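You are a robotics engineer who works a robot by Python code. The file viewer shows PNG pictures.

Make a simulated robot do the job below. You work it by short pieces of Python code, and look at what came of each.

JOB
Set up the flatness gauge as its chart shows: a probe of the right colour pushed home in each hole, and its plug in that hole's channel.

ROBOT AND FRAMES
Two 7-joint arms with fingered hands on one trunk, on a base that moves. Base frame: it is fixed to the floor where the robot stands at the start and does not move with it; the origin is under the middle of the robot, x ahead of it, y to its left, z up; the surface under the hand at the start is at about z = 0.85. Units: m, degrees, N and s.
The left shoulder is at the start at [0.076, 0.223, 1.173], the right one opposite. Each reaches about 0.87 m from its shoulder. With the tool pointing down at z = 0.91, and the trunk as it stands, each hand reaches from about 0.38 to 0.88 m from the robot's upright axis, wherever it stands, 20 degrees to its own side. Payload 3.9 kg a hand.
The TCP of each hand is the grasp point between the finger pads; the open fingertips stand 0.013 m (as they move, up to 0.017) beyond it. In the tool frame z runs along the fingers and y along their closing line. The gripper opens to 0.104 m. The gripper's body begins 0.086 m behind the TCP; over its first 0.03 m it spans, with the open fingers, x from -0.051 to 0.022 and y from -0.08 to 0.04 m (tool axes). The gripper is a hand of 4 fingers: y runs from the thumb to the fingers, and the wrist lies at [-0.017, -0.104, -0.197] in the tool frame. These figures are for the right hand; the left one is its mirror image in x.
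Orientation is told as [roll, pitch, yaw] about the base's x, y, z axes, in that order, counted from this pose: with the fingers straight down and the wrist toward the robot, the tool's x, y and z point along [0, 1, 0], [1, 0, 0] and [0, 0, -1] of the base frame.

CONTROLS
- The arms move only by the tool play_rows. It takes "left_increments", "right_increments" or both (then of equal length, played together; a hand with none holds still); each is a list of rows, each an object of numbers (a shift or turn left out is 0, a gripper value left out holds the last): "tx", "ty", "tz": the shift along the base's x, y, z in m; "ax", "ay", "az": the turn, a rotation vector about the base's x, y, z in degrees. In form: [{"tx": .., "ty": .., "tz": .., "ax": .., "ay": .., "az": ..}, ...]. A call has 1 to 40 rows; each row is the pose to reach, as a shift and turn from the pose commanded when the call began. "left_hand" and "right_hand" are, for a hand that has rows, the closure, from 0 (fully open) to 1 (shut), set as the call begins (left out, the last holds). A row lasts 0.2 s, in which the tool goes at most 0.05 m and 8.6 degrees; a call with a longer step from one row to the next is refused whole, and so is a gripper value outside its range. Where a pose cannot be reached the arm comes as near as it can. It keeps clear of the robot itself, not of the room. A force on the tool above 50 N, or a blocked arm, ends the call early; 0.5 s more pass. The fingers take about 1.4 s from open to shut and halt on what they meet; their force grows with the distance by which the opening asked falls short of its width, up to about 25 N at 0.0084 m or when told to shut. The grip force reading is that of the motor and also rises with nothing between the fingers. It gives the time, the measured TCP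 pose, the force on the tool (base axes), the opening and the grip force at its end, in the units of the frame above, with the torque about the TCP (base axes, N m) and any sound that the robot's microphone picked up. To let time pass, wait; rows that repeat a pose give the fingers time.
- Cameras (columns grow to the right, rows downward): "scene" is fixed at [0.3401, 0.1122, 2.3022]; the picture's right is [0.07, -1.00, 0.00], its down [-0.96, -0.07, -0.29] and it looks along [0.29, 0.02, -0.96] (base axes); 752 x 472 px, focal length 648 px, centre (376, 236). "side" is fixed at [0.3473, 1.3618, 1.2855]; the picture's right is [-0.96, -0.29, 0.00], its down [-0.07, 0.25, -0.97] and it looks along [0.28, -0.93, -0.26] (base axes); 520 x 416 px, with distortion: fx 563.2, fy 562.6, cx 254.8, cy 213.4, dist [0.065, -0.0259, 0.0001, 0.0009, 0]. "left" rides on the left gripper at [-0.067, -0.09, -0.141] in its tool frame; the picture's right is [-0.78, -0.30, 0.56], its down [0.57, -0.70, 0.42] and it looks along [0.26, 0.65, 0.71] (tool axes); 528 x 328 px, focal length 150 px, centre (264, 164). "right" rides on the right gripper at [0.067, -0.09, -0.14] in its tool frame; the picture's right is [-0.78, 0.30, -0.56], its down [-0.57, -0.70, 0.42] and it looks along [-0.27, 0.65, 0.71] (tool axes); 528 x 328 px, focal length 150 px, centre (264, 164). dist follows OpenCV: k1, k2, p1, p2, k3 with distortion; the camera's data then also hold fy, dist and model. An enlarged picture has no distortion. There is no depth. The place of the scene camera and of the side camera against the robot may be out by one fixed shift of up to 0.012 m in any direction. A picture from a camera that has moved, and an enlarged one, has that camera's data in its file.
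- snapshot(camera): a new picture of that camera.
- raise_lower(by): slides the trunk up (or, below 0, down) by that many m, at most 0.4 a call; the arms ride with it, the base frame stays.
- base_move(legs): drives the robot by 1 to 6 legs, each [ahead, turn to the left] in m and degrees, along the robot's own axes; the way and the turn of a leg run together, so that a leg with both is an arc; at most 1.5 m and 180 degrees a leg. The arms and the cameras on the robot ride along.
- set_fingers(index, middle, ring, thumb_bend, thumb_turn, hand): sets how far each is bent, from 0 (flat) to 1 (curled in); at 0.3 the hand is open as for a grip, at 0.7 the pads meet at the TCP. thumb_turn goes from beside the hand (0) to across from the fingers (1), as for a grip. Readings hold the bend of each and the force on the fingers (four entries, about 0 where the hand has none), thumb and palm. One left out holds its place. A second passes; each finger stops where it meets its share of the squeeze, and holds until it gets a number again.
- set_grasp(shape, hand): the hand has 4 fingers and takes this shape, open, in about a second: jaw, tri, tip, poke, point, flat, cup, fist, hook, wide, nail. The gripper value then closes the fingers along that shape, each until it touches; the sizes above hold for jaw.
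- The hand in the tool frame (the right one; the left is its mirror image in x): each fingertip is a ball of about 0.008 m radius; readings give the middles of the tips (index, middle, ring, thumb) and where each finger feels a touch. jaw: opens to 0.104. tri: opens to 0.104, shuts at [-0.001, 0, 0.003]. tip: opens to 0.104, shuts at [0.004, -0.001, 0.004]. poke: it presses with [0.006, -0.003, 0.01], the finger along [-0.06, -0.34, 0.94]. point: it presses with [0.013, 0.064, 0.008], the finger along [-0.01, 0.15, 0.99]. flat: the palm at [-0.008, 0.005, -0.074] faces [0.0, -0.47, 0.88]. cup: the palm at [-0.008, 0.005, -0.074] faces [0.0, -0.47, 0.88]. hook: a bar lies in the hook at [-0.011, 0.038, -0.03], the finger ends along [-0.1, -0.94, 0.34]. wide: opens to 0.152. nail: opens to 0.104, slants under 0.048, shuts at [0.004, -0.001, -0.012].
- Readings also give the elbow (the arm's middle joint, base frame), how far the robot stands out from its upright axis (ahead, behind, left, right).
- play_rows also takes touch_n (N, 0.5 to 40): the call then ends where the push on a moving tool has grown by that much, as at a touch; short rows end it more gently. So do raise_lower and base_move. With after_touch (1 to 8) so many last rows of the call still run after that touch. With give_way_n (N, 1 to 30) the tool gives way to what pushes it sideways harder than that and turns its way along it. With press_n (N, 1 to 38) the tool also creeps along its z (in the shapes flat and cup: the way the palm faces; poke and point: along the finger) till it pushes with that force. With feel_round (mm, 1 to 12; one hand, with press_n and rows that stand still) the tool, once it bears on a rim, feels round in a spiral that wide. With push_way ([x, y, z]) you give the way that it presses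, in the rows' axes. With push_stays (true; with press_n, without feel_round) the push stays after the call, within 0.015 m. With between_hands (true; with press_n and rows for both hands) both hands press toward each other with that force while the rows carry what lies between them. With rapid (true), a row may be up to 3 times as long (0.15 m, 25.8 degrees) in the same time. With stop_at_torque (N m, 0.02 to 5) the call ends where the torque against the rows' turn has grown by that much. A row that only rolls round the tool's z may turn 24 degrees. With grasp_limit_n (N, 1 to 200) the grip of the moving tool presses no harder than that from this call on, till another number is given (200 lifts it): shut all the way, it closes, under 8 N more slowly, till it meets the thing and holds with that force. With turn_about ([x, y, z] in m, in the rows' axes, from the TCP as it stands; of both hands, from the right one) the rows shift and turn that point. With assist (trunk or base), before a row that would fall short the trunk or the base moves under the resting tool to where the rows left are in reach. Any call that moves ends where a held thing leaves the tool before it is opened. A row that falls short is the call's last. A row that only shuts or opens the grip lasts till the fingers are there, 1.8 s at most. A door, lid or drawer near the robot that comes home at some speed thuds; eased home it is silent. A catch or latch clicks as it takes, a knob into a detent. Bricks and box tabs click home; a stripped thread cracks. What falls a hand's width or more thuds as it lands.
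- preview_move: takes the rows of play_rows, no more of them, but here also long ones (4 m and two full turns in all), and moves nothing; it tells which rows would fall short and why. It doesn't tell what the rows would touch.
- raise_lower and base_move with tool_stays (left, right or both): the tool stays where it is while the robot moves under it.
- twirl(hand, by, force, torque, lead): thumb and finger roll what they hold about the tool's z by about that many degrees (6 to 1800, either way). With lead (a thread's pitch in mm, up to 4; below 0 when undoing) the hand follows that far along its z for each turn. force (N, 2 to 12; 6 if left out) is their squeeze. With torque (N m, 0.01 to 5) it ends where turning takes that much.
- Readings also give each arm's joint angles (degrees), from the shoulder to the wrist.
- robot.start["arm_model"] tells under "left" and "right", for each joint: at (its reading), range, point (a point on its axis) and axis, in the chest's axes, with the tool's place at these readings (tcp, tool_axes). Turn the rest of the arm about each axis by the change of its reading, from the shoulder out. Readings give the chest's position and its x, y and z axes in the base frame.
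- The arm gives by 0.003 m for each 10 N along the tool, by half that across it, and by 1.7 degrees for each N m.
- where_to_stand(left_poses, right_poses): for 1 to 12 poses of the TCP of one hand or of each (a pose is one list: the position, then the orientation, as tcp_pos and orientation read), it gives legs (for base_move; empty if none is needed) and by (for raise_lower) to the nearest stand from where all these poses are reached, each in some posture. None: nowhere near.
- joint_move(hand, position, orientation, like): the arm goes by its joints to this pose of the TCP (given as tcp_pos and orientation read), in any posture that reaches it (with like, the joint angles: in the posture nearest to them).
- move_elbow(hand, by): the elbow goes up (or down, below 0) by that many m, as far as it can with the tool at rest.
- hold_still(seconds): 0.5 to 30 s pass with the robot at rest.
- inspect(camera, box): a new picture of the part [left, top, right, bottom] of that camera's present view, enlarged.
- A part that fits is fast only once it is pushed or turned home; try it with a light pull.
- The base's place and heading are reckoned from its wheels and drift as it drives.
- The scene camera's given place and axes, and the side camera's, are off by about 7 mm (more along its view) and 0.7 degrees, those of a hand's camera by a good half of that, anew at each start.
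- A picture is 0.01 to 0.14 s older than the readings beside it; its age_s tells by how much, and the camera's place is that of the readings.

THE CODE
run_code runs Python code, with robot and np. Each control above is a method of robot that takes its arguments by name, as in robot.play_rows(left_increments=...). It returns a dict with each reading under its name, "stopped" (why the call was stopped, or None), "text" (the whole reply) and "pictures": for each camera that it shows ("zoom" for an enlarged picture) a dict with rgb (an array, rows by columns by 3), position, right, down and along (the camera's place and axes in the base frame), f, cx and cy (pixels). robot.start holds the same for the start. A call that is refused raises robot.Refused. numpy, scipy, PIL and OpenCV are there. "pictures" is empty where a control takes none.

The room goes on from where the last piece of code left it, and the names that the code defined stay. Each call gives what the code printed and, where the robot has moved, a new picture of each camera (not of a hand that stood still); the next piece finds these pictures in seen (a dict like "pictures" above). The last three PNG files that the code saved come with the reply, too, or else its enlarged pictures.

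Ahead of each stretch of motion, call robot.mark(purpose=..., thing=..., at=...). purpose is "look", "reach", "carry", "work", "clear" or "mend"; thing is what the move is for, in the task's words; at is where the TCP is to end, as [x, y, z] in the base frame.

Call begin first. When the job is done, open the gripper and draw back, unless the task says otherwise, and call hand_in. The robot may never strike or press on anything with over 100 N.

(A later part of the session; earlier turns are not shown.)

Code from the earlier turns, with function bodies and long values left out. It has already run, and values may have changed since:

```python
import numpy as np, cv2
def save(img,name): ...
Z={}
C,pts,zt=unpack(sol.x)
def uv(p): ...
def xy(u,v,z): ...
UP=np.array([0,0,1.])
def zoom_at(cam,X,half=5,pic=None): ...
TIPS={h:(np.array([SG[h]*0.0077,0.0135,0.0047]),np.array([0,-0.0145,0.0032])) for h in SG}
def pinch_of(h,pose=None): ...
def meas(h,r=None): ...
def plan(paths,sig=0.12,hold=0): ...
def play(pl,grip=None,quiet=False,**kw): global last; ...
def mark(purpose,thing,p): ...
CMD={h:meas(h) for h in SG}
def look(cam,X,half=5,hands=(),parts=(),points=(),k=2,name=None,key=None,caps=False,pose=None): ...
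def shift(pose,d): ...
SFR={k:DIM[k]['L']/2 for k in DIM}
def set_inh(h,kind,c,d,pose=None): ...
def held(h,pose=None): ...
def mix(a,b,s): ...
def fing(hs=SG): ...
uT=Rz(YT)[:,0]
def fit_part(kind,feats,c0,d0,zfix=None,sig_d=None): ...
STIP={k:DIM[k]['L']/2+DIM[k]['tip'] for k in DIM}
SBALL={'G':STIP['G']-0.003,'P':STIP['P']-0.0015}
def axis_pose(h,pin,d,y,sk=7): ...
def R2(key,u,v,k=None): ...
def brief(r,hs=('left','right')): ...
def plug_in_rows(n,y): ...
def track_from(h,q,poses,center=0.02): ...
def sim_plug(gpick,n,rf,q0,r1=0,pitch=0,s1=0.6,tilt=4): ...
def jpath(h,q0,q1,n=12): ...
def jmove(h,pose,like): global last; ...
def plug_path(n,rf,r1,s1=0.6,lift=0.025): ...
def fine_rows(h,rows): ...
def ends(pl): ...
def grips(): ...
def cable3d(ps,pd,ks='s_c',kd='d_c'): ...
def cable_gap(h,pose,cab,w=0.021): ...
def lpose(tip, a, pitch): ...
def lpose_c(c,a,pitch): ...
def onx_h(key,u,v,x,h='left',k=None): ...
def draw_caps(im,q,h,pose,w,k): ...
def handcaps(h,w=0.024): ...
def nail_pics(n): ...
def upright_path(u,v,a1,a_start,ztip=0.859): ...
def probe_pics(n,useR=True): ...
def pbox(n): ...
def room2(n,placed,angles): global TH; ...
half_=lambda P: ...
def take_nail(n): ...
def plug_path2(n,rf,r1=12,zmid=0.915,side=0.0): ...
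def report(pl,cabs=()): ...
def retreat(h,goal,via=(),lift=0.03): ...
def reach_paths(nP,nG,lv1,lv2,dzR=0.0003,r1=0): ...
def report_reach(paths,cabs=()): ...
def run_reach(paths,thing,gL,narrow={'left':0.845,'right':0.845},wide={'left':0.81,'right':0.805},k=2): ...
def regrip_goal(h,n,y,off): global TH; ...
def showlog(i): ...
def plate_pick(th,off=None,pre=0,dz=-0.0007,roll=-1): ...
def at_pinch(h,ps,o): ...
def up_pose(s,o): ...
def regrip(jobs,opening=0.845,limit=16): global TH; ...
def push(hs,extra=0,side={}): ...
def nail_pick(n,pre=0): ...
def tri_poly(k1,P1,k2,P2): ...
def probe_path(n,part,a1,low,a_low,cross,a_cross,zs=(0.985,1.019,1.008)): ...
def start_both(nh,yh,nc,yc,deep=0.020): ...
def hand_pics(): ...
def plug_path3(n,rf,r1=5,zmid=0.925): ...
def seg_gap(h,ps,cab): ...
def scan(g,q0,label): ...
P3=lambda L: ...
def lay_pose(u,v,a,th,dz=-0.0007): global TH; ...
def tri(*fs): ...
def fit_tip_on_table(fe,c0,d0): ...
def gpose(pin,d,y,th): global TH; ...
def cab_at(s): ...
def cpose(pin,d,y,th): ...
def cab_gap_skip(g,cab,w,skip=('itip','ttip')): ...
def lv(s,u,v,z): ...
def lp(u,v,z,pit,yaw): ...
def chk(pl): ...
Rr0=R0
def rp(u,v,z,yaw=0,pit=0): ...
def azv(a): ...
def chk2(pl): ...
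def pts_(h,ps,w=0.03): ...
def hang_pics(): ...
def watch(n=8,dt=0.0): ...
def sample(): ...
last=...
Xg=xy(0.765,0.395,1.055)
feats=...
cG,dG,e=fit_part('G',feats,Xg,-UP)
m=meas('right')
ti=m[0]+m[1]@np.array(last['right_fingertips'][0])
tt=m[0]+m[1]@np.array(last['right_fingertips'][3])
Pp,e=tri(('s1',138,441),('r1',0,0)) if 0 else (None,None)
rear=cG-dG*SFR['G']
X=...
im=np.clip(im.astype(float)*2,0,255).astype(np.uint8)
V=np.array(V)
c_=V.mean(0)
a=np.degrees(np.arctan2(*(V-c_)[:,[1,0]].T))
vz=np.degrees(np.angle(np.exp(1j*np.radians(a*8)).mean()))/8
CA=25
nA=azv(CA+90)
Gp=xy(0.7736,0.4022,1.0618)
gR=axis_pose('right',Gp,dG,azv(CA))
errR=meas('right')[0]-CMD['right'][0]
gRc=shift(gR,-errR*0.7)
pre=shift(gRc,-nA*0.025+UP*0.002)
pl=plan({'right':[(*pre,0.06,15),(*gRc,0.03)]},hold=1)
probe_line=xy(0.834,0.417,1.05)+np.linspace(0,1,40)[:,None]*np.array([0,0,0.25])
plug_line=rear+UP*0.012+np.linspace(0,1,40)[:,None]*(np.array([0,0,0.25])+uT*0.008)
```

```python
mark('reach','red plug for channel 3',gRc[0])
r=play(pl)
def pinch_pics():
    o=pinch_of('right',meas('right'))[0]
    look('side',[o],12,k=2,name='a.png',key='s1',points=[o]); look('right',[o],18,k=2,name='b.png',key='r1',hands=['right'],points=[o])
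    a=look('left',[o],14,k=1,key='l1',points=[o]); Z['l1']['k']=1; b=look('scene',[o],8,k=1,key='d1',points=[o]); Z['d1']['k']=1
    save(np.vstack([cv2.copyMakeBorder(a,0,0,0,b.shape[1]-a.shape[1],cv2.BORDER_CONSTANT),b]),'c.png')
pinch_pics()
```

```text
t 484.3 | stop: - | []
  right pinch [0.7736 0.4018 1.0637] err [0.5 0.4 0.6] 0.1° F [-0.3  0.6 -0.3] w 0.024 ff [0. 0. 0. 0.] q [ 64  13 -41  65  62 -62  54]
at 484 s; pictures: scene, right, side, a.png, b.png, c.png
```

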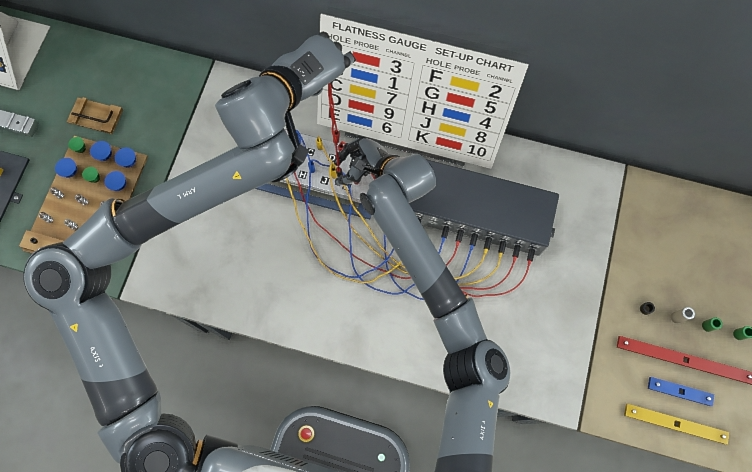

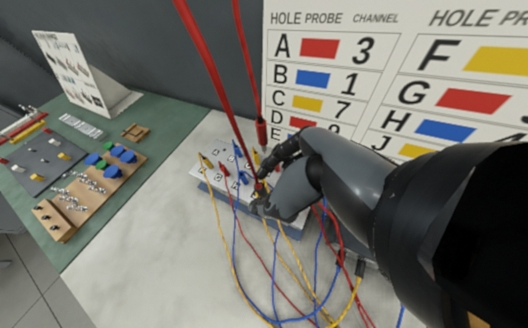

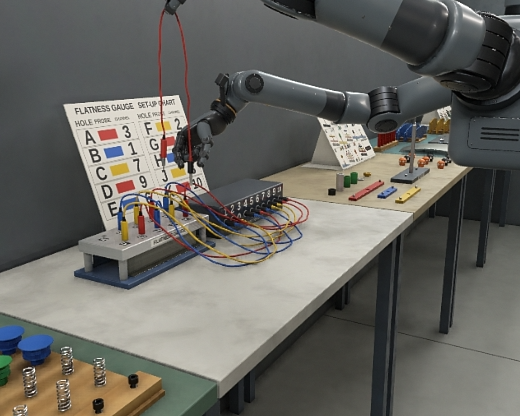

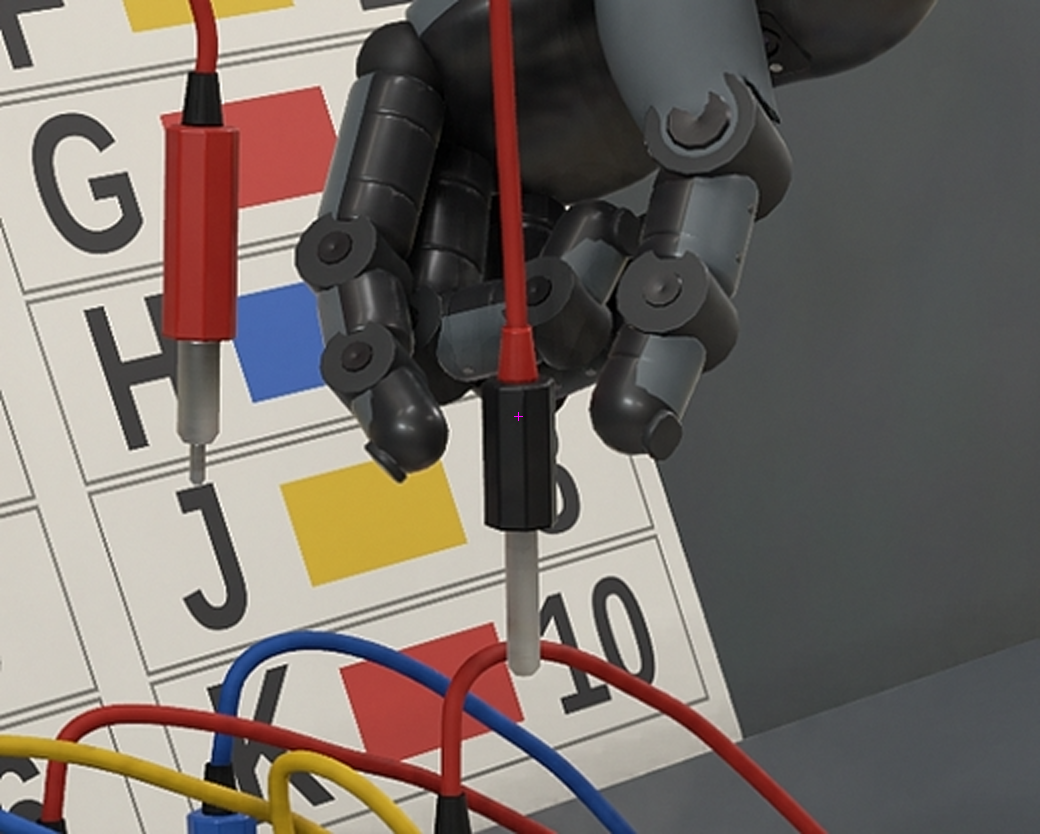

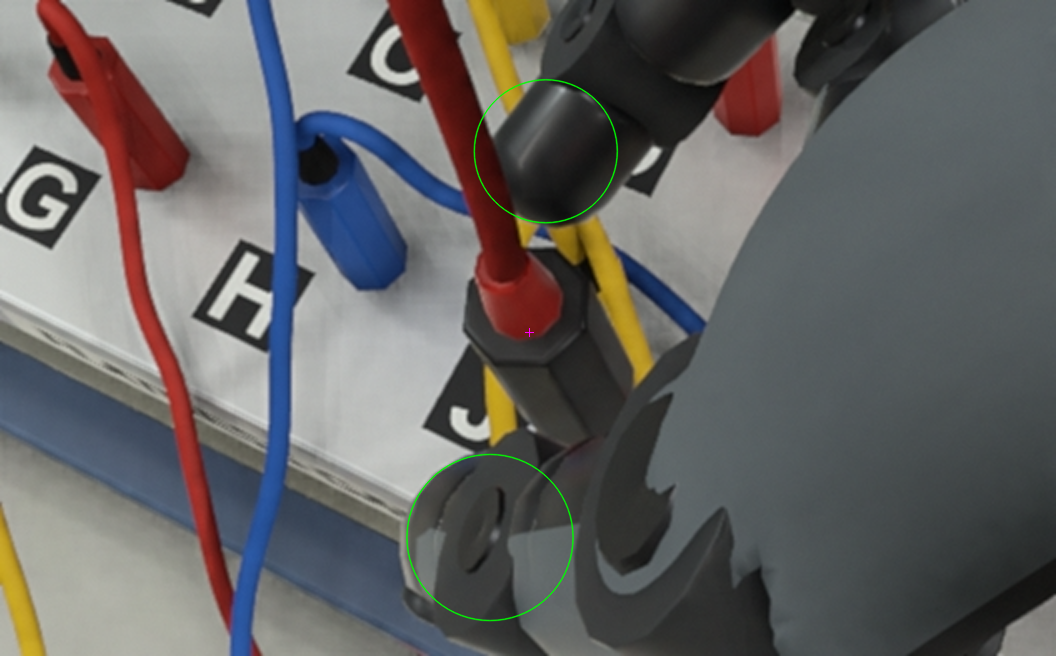

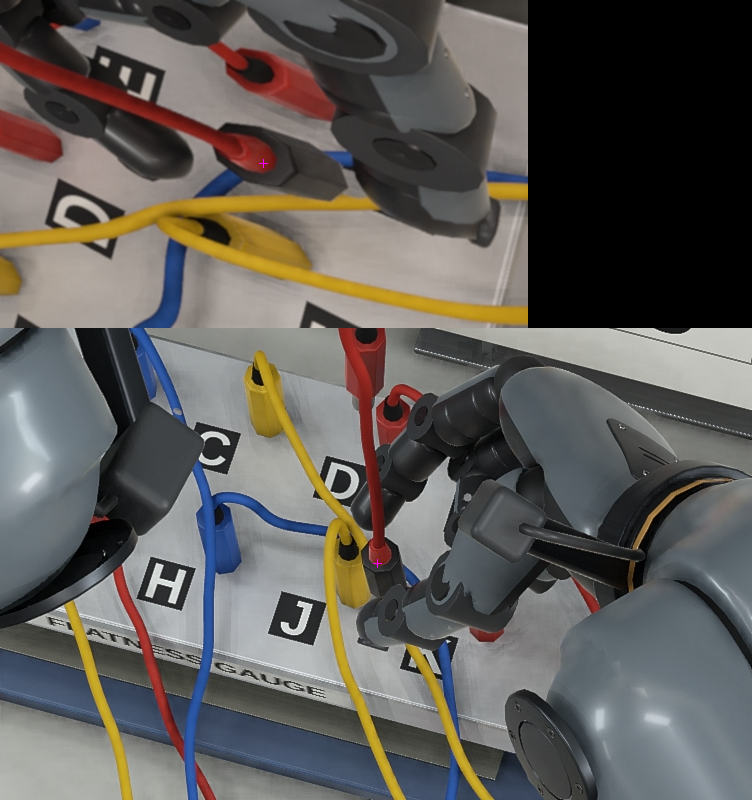

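```python
m=meas('right'); o,dd,yy=pinch_of('right',m); nn=np.cross(dd,yy); print('n.nA',nn@nA)
for fs in [(('s1',518,383),('r1',526,304)),(('s1',518,383),('d1',379,229)),(('s1',518,383),('l1',259,157))]:
    X,e=tri(*fs); G_=X+dG*((o-X)@dG); print(np.round(uv(X),4),e,'depth',round((o-X)@dG*1000,1),'off y,nA',np.round([(G_-o)@yy*1000,(G_-o)@nA*1000],1))
ti=m[0]+m[1]@np.array(last['right_fingertips'][0]); X,e=tri(('s1',408,433),('d1',376,181)); print('index seen-read',np.round(uv(X-ti)*1000,1),e)
X,e=tri(('s1',408,433),('l1',163,152)); print('index seen-read',np.round(uv(X-ti)*1000,1),e)
```

```text
n.nA -0.999594300059786
[0.7741 0.4011 1.07  ] [np.float64(0.3), np.float64(0.3)] depth 6.3 off y,nA [ 0.4 -1. ]
[0.7739 0.4008 1.0698] [np.float64(0.2), np.float64(0.2)] depth 6.1 off y,nA [-0.  -1.2]
[0.773  0.401  1.0698] [np.float64(0.7), np.float64(0.7)] depth 6.1 off y,nA [-0.7 -0.6]
index seen-read [ 0.3 -2.7 -1.1] [np.float64(0.0), np.float64(0.0)]
index seen-read [-2.4 -1.4 -1.1] [np.float64(1.4), np.float64(1.4)]
at 484 s; pictures: none, as the robot has not moved
```

```python
g=shift(CMD['right'],-UP*0.0018)
r=play({'right':[g,g]},{'right':1.0},grasp_limit_n=7.5); grips(); fing() if 0 else None
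print(last['left_finger_force'],last['left_grip_width'])
pinch_pics()
```

```text
t 485.1 | stop: - | []
  right pinch [0.773  0.4012 1.0604] err [-0.1 -0.1 -0.9] 0.1° F [ 0.4 -0.1  0.9] w 0.0005 ff [2.7 0.  0.1 2.6] q [ 63  13 -41  66  61 -62  54]
right w 0.0005 [2.7 2.6] contacts d,y,n [0.6 7.6 0.7] [ 1.3 -6.4  0.7]
12.6 0.0
at 485 s; pictures: scene, right, side, a.png, b.png, c.png
```

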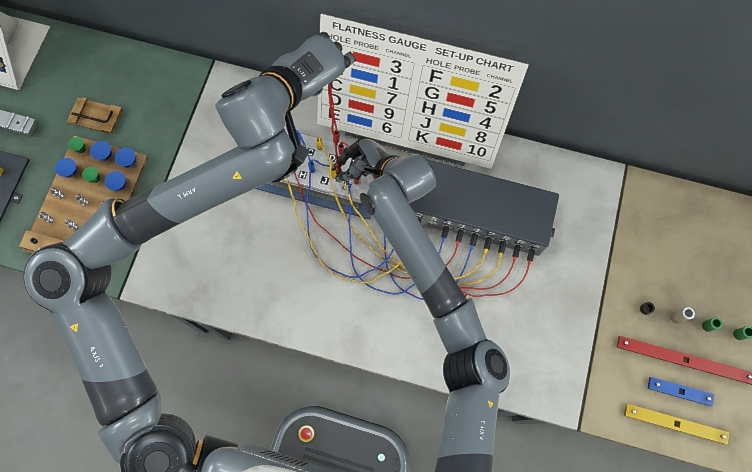

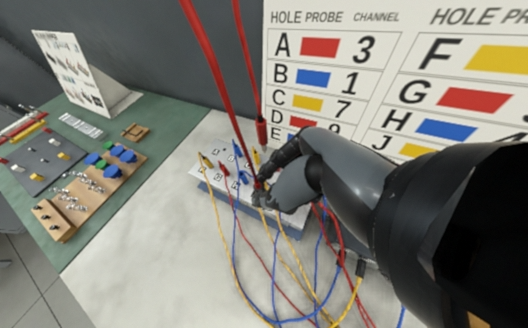

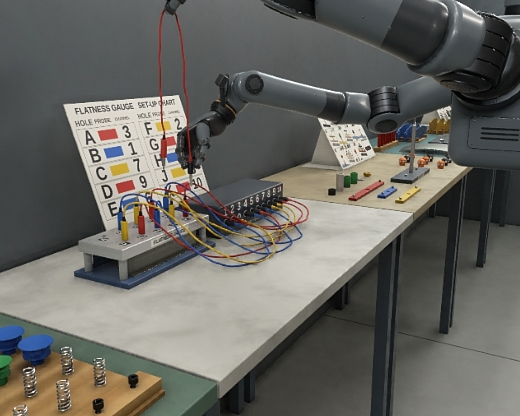

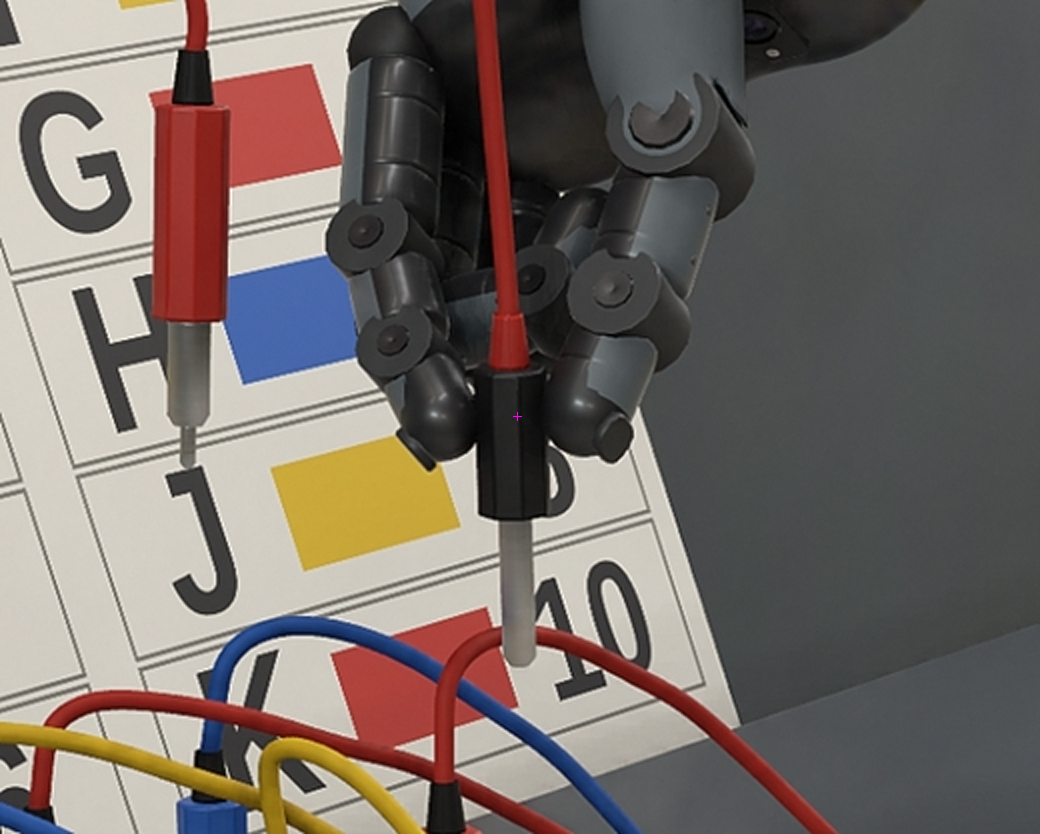

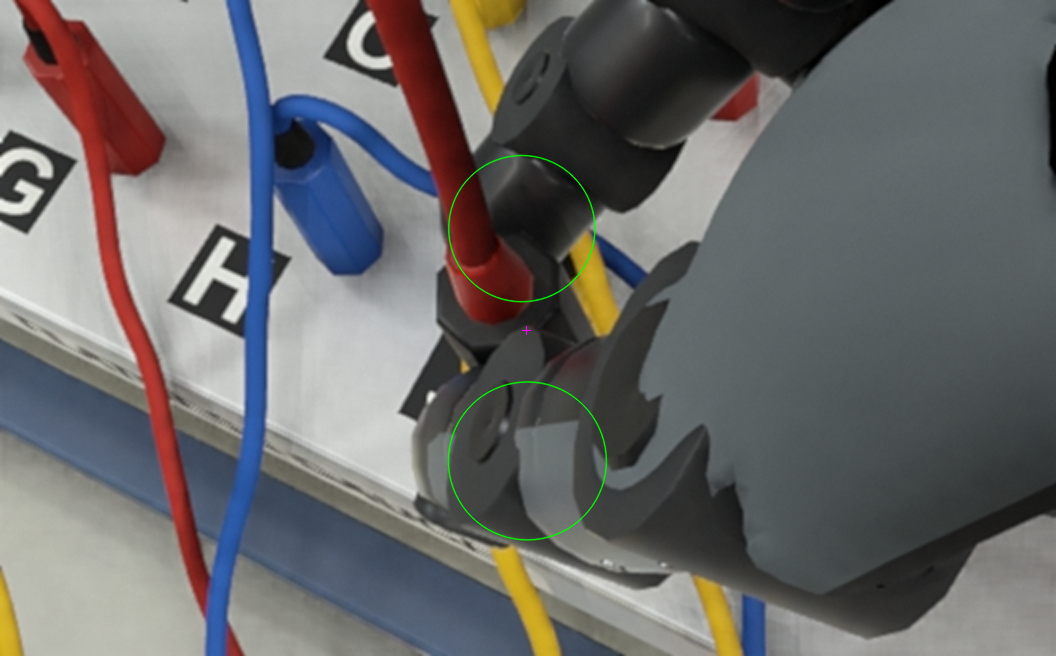

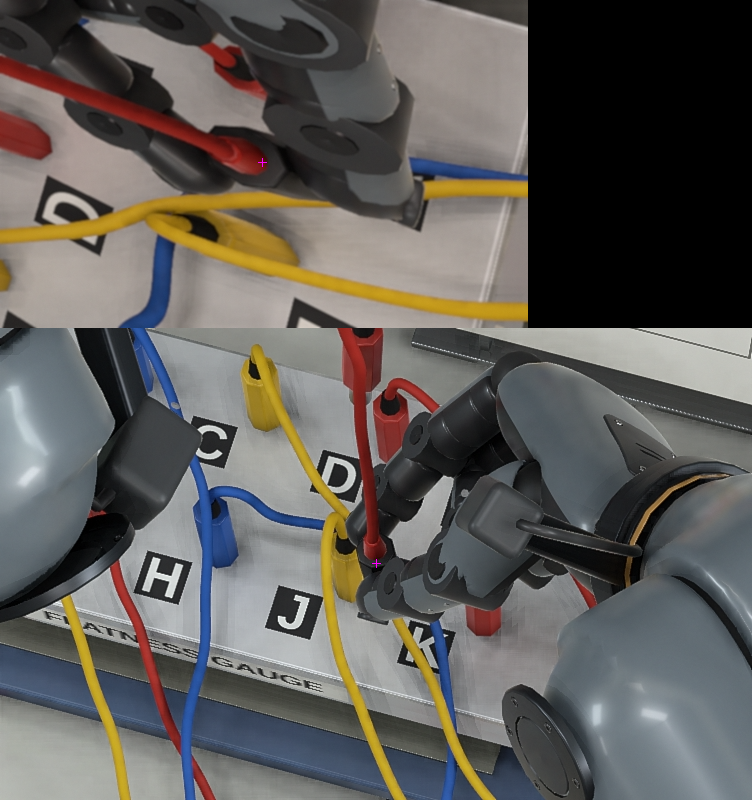

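```python
feats=[('s1',510,370,-SFR['G']),('s1',514,515,SFR['G']),('s1',519,651,SBALL['G']),('r1',497,289,-SFR['G']),('d1',375,223,-SFR['G']),('l1',248,157,-SFR['G'])]
cG,dG,e=fit_part('G',feats,cG,dG,sig_d=3); print(np.round(uv(cG),4),np.round(uv(dG),3),e); set_inh('right','G',cG,dG)
Xp=xy(0.834,0.417,1.085)
look('side',[Xp],12,k=2,name='a.png',key='s2'); look('right',[Xp],25,k=2,name='b.png',key='r2')
a=look('left',[Xp],14,k=1,key='l2'); Z['l2']['k']=1; b=look('scene',[Xp],8,k=1,key='d2'); Z['d2']['k']=1
save(np.vstack([cv2.copyMakeBorder(a,0,0,0,b.shape[1]-a.shape[1],cv2.BORDER_CONSTANT),b]),'c.png')
```

```text
[0.7741 0.4013 1.0552] [ 0.019 -0.016 -1.   ] [0.1 0.1 0.1 1.8 0.3 1.4]
right in hand: c [5.9 1.5 0.4] d(deg y,n) [ 6.4 -0.3]
at 485 s; pictures: a.png, b.png, c.png
```

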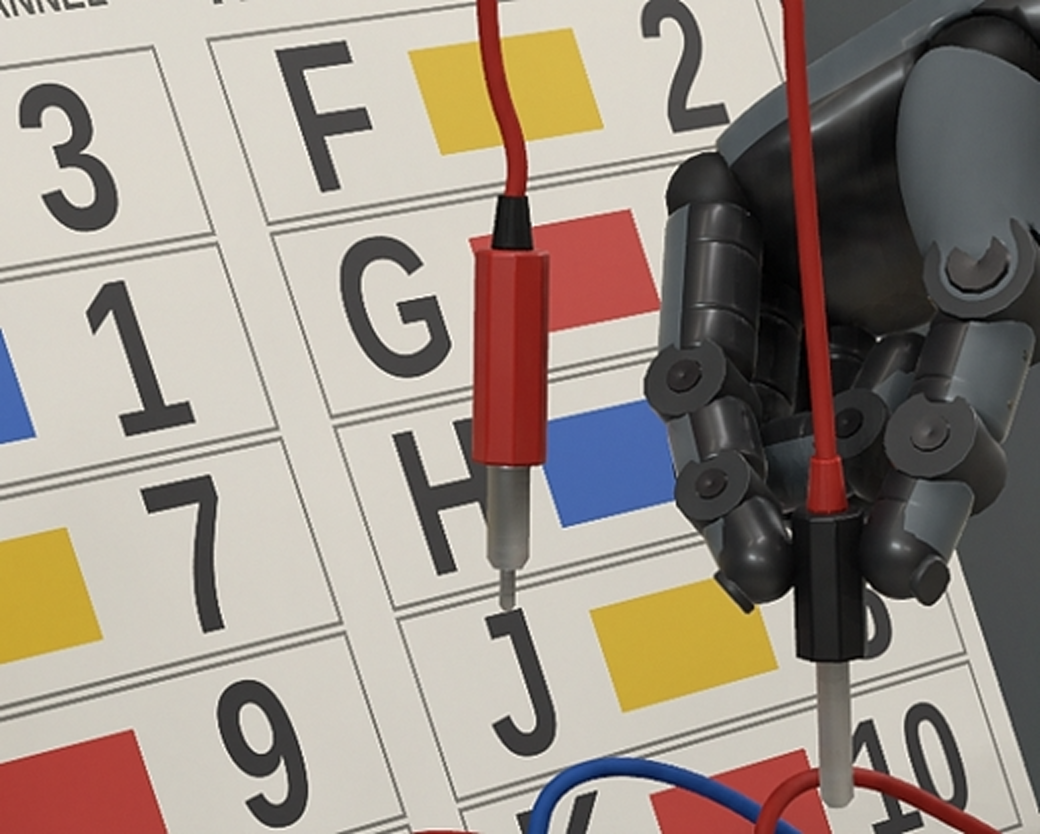

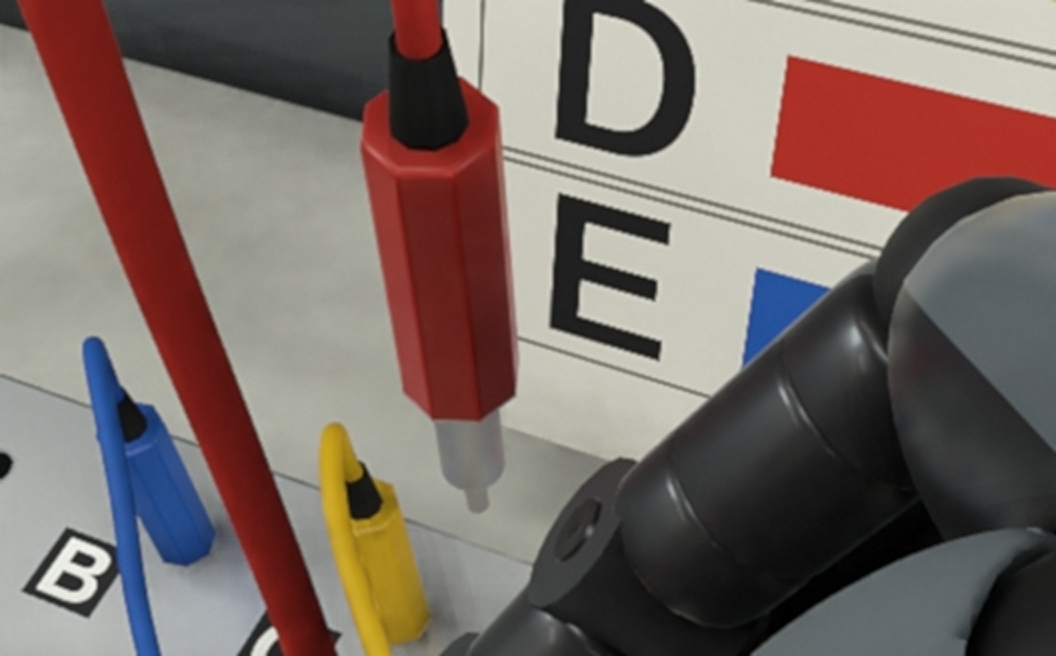

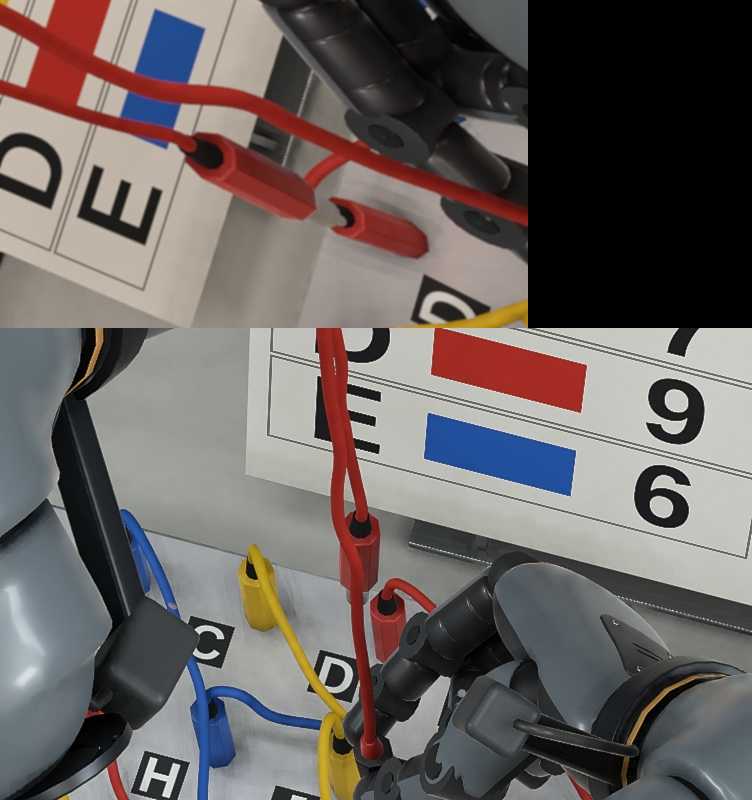

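```python
feats=[('s2',512,252,-SFR['P']),('s2',509,461,SFR['P']),('s2',507,603,SBALL['P']),('r2',431,122,-SFR['P']),('r2',478,502,SBALL['P']),('l2',208,156,-SFR['P']),('d2',361,199,-SFR['P'])]
cP,dP,e=fit_part('P',feats,Xp,-UP); print(np.round(uv(cP),4),np.round(np.degrees(uv(dP)),1),e)
tP=cP+dP*STIP['P']; offP=tP-pinch_of('left')[0]; print('tip offset',np.round(uv(offP),4))
def ltip(X): return at_pinch('left',CMD['left'],X-offP)
Rg0=CMD['right']
def rg(u,v,z,s=0): return at_pinch('right',mix(Rg0,Rr0,s),xy(u,v,z))
A=pts['A']
wL=[(*ltip(xy(0.86,0.54,1.045)),0.07),(*ltip(A+UP*0.09),0.06),(*ltip(A+UP*0.06),0.05),(*ltip(A+UP*0.012),0.04)]
wR=[(*rg(0.765,0.415,1.135),0.06),(*rg(0.762,0.418,1.125),0.01),(*rg(0.76,0.42,1.095),0.03)]
pl=plan({'left':wL,'right':wR},sig=0.25); chk2(pl)
print('span',[round(float(np.linalg.norm(pinch_of('left',a)[0]-(held('right',b)[1]-held('right',b)[2]*0.01375))),3) for a,b in zip(pl['left'][::2],pl['right'][::2])])
print('tip',[np.round(uv(pinch_of('left',a)[0]+offP),3).tolist() for a in pl['left'][::3]])
```

```text
[0.8312 0.4218 1.0972] [ -0.7   5.9 -57. ] [0.3 0.5 0.3 2.  0.5 0.9 0.5]
tip offset [ 0.0207  0.0167 -0.3408]
left 27 rows; least clearance {}
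right 27 rows; least clearance {}
axis gap between arms min 0.246 at row 0 {'left': 'err 0.0000 margin 49', 'right': 'err 0.0000 margin 37'}
left [[98, 69, -70, 95, 71, -53, 16, 0], [94, 74, -68, 86, 82, -48, -1, 0], [87, 78, -69, 87, 84, -41, -6, 0], [83, 79, -71, 90, 80, -35, -2, 0]]
right [[64, 13, -41, 66, 62, -63, 54, 0], [69, 14, -39, 69, 62, -68, 58, 0], [67, 14, -40, 69, 62, -67, 59, 0], [65, 13, -41, 69, 60, -65, 58, 0]]
every row is in reach
span [0.323, 0.317, 0.303, 0.291, 0.281, 0.277, 0.279, 0.28, 0.273, 0.264, 0.258, 0.253, 0.25, 0.249]
tip [[0.831, 0.427, 1.049], [0.836, 0.448, 1.048], [0.846, 0.487, 1.047], [0.857, 0.527, 1.045], [0.864, 0.562, 1.033], [0.869, 0.583, 1.013], [0.869, 0.585, 0.986], [0.869, 0.585, 0.962], [0.869, 0.585, 0.944]]
at 485 s; pictures: scene, side
```

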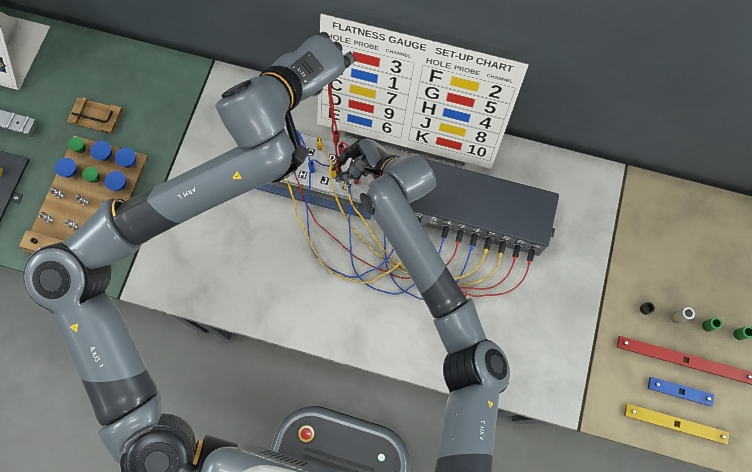

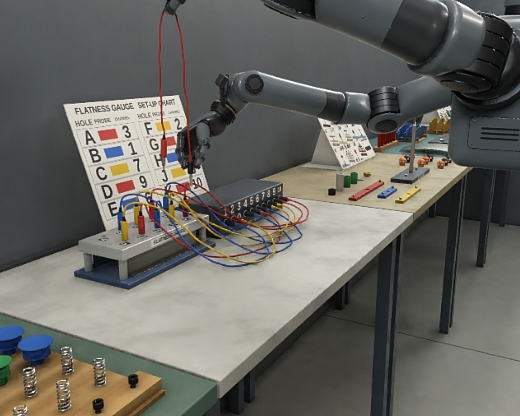

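```python
mark('carry','red probe to hole A, hanging by its cable',pl['left'][-1][0])
r=play(pl); grips()
last=robot.hold_still(seconds=2.5); grips()
def holeA_pics(zc=0.035):
    Xp=A+UP*zc
    look('side',[Xp],10,k=2,name='a.png',key='s2',points=[A]); look('right',[Xp],14,k=2,name='b.png',key='r2',points=[A])
    a=look('left',[Xp],14,k=1,key='l2',points=[A]); Z['l2']['k']=1; b=look('scene',[Xp],8,k=1,key='d2',points=[A]); Z['d2']['k']=1
    save(np.vstack([cv2.copyMakeBorder(a,0,0,0,b.shape[1]-a.shape[1],cv2.BORDER_CONSTANT),b]),'c.png')
holeA_pics()
```

```text
t 490.7 | stop: - | []
  left pinch [0.8478 0.5685 1.2833] err [-0.5  0.1  0.3] 0.3° F [-0.5  0.6 -0.4] w 0.0 ff [0.  0.  0.  0.1] q [ 82  79 -70  90  79 -36  -2]
  right pinch [0.7615 0.4209 1.0951] err [1.5 0.9 0.1] 0.1° F [ 0.3 -0.2 -0.9] w 0.0071 ff [4.9 0.  0.  4.6] q [ 65  12 -41  69  60 -66  58]
right w 0.0071 [4.9 4.6] contacts d,y,n [0.5 8.3 1.3] [-0.3 -6.   1.6]
right w 0.0071 [4.7 4.5] contacts d,y,n [1.2 7.2 1.5] [-0.4 -6.2  2.9]
at 498 s; pictures: scene, right, left, side, a.png, b.png, c.png
```

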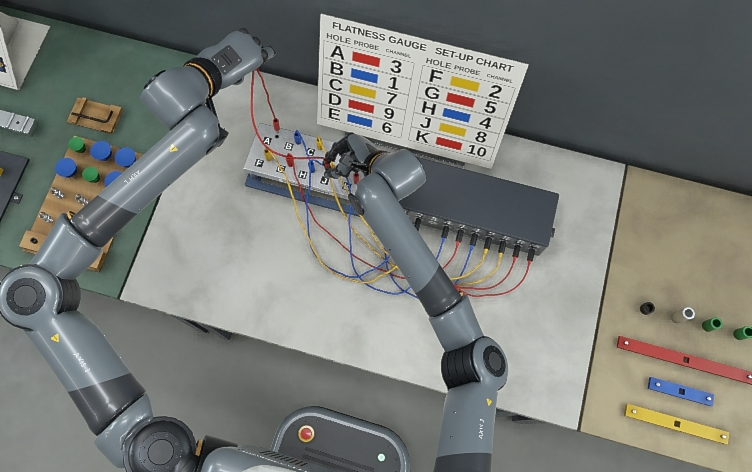

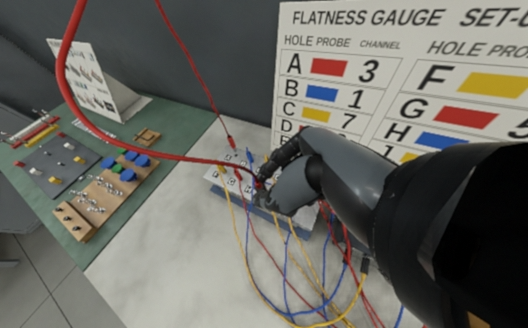

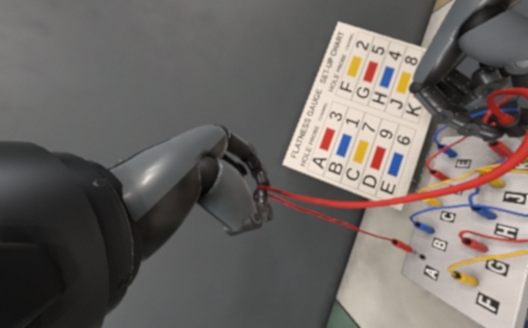

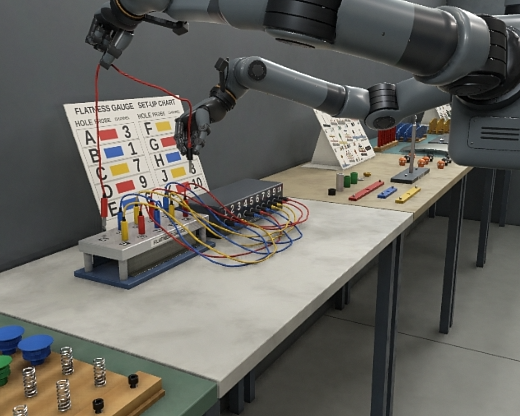

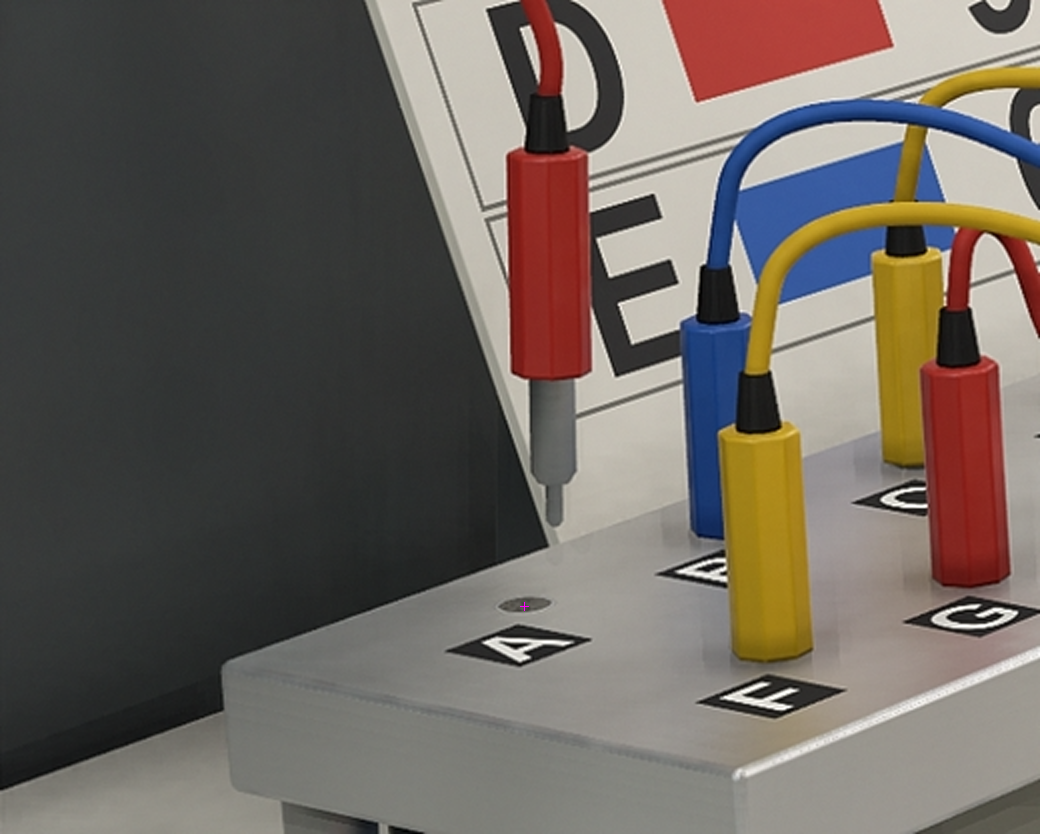

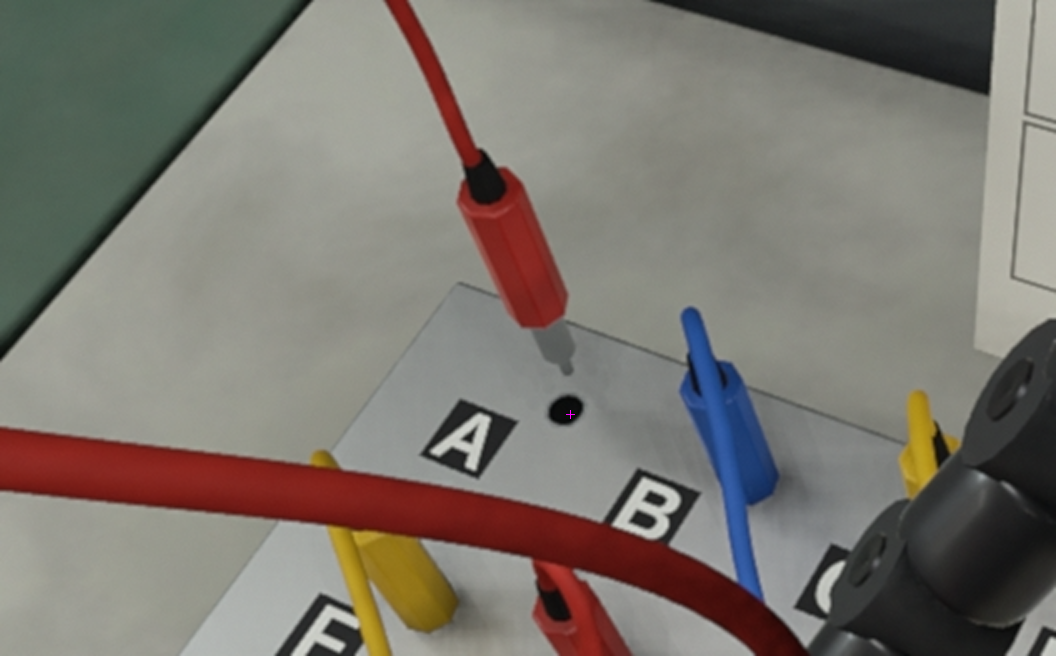

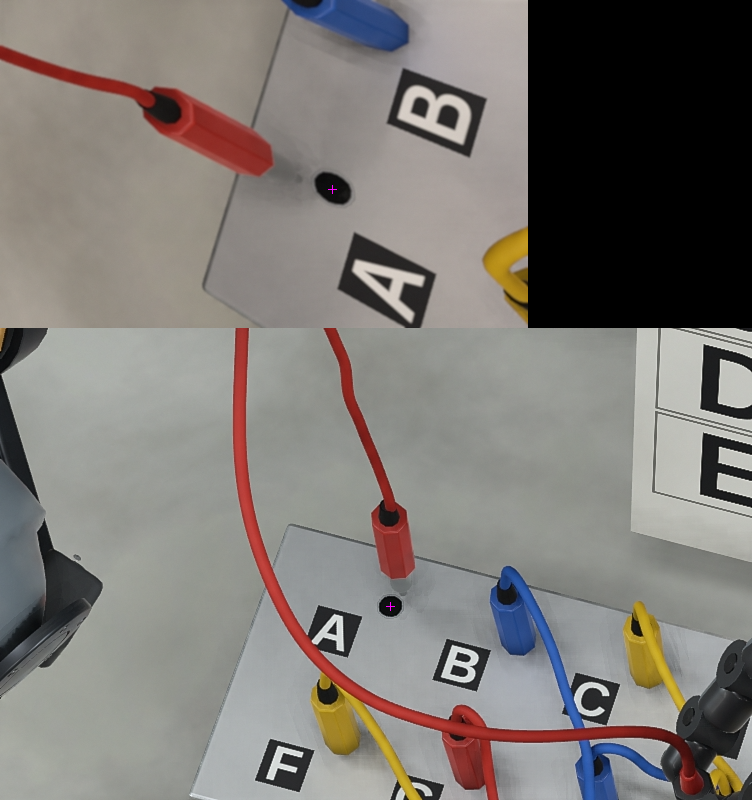

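```python
feats=[('s2',547,154,-SFR['P']),('s2',551,374,SFR['P']),('s2',555,519,SBALL['P']),('r2',486+4,193+4,-SFR['P']),('r2',567+4,369+4,SBALL['P']),('l2',168,109,-SFR['P']),('l2',298,179,SBALL['P']),('d2',388,190,-SFR['P']),('d2',403,266,SBALL['P'])]
cP,dP,e=fit_part('P',feats,A+UP*0.06,-UP); print(np.round(uv(cP),4),np.round(np.degrees(uv(dP)),1),e)
tP=cP+dP*STIP['P']; print('tip-A',np.round(uv(tP-A)*1000,1),'offset',np.round(uv(tP-pinch_of('left')[0]),4))
holeA_pics()
```

```text
[0.8682 0.575  0.9912] [  0.2   3.8 -57.2] [1.  1.4 0.9 2.7 4.2 5.7 8.1 0.8 0.7]
tip-A [-0.6 -7.  12.9] offset [ 0.0201  0.0097 -0.3399]
at 498 s; pictures: a.png, b.png, c.png
```

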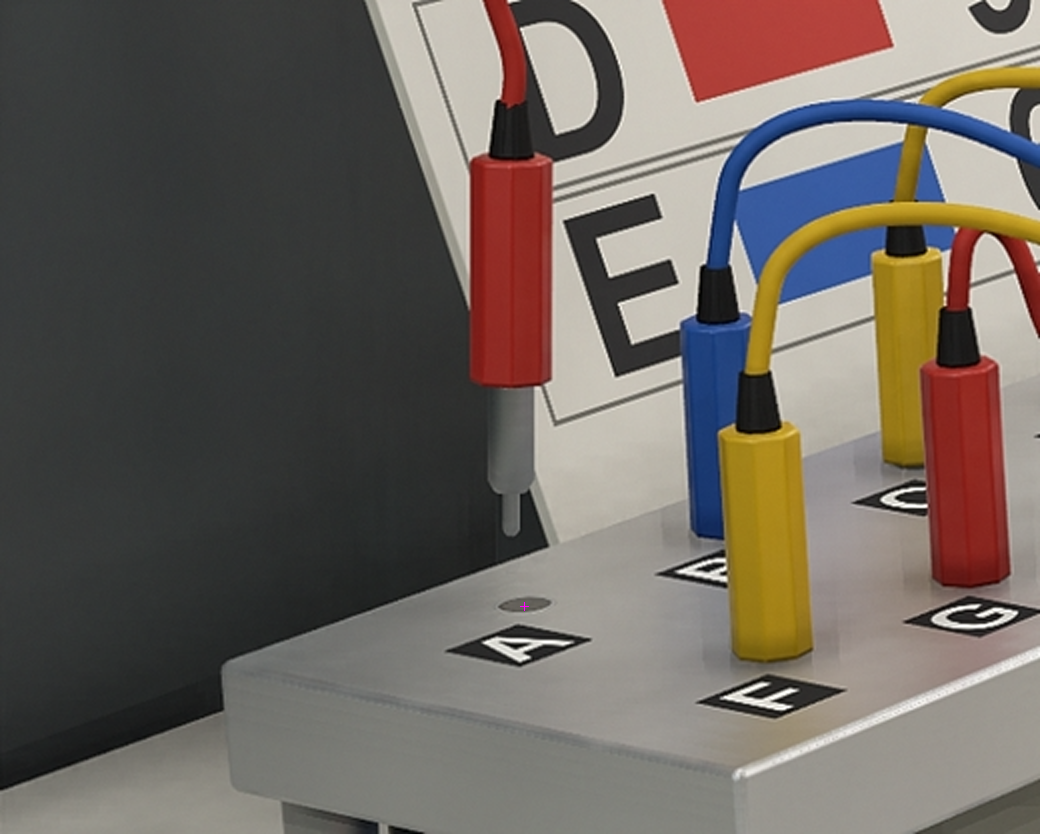

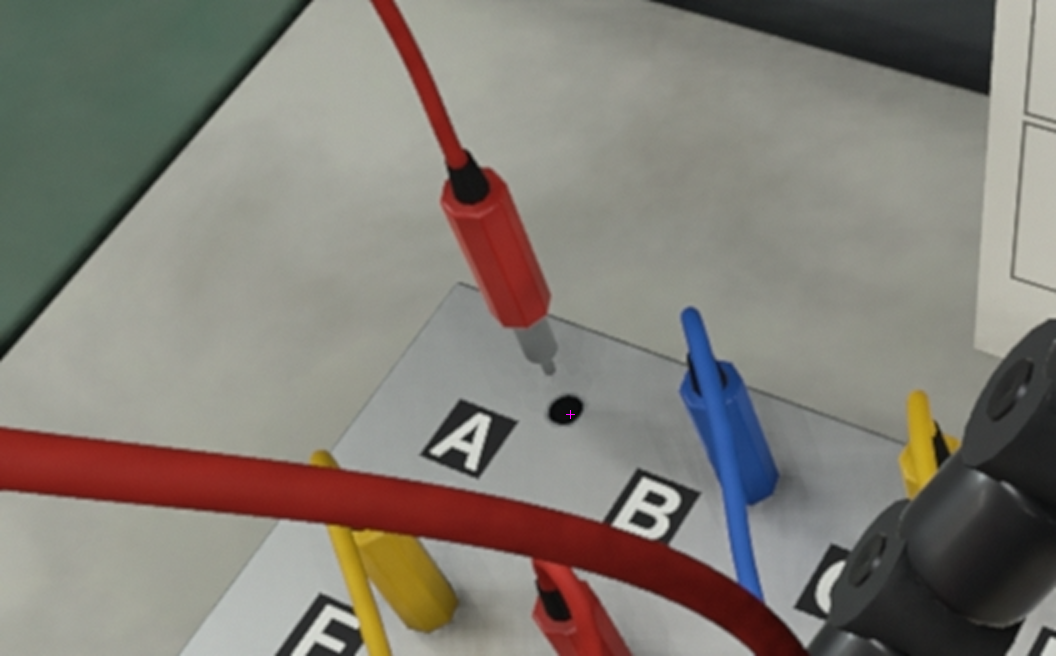

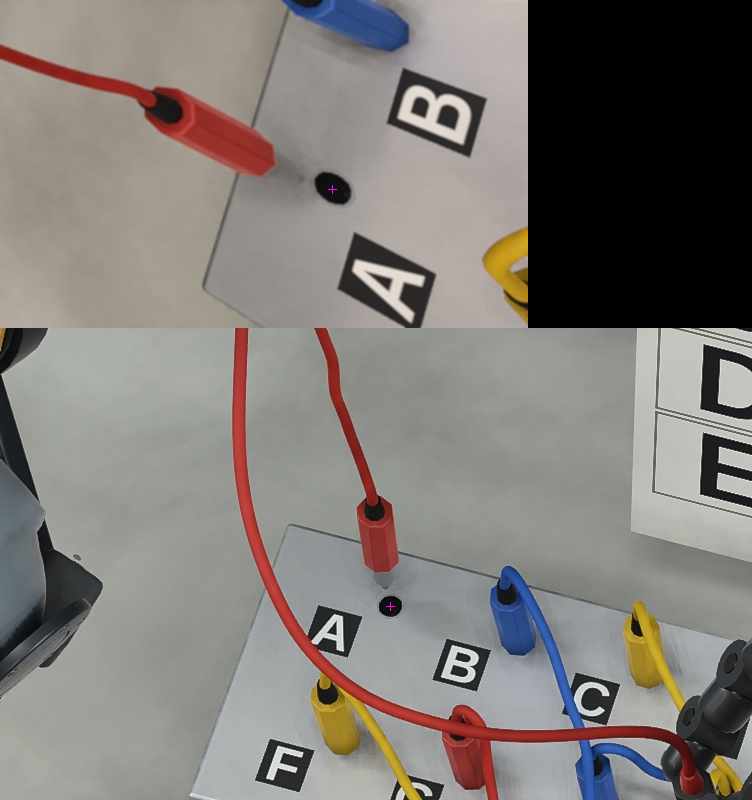

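```python
def sampleP(zc=0.035):
    z=zoom_at('side',[A+UP*zc],10,seen['side']); im=z['rgb'].astype(int)
    red=(im[...,0]>90)&(im[...,0]>2.2*im[...,1]); a=np.where(red[150:160,200:325])[1]
    z=zoom_at('left',[A+UP*zc],14,None); im=z['rgb'].astype(int)
    red=(im[...,0]>90)&(im[...,0]>1.9*im[...,1]); yy,xx=np.where(red[60:230,190:320])
    return [round(float(v),1) for v in (2*(a.mean()+200),xx.mean()+190,yy.mean()+60)]
last=robot.hold_still(seconds=4); print(last['time_s'],sampleP()); grips()
for i in range(3):
    last=robot.hold_still(seconds=0.5); print(last['time_s'],sampleP())
grips()
```

```text
501.9 [533.0, 231.2, 117.8]
right w 0.0071 [4.7 4.6] contacts d,y,n [0.5 7.3 0.3] [-0.7 -5.8  1.4]
502.4 [520.0, 229.6, 132.4]
502.9 [529.0, 230.8, 122.0]
503.5 [523.0, 230.0, 128.1]
right w 0.0071 [4.7 4.7] contacts d,y,n [0.9 7.3 1. ] [-0.6 -7.2  1.1]
at 504 s; pictures: scene, side, 1336_zoom.png, 1338_zoom.png, 1340_zoom.png
```

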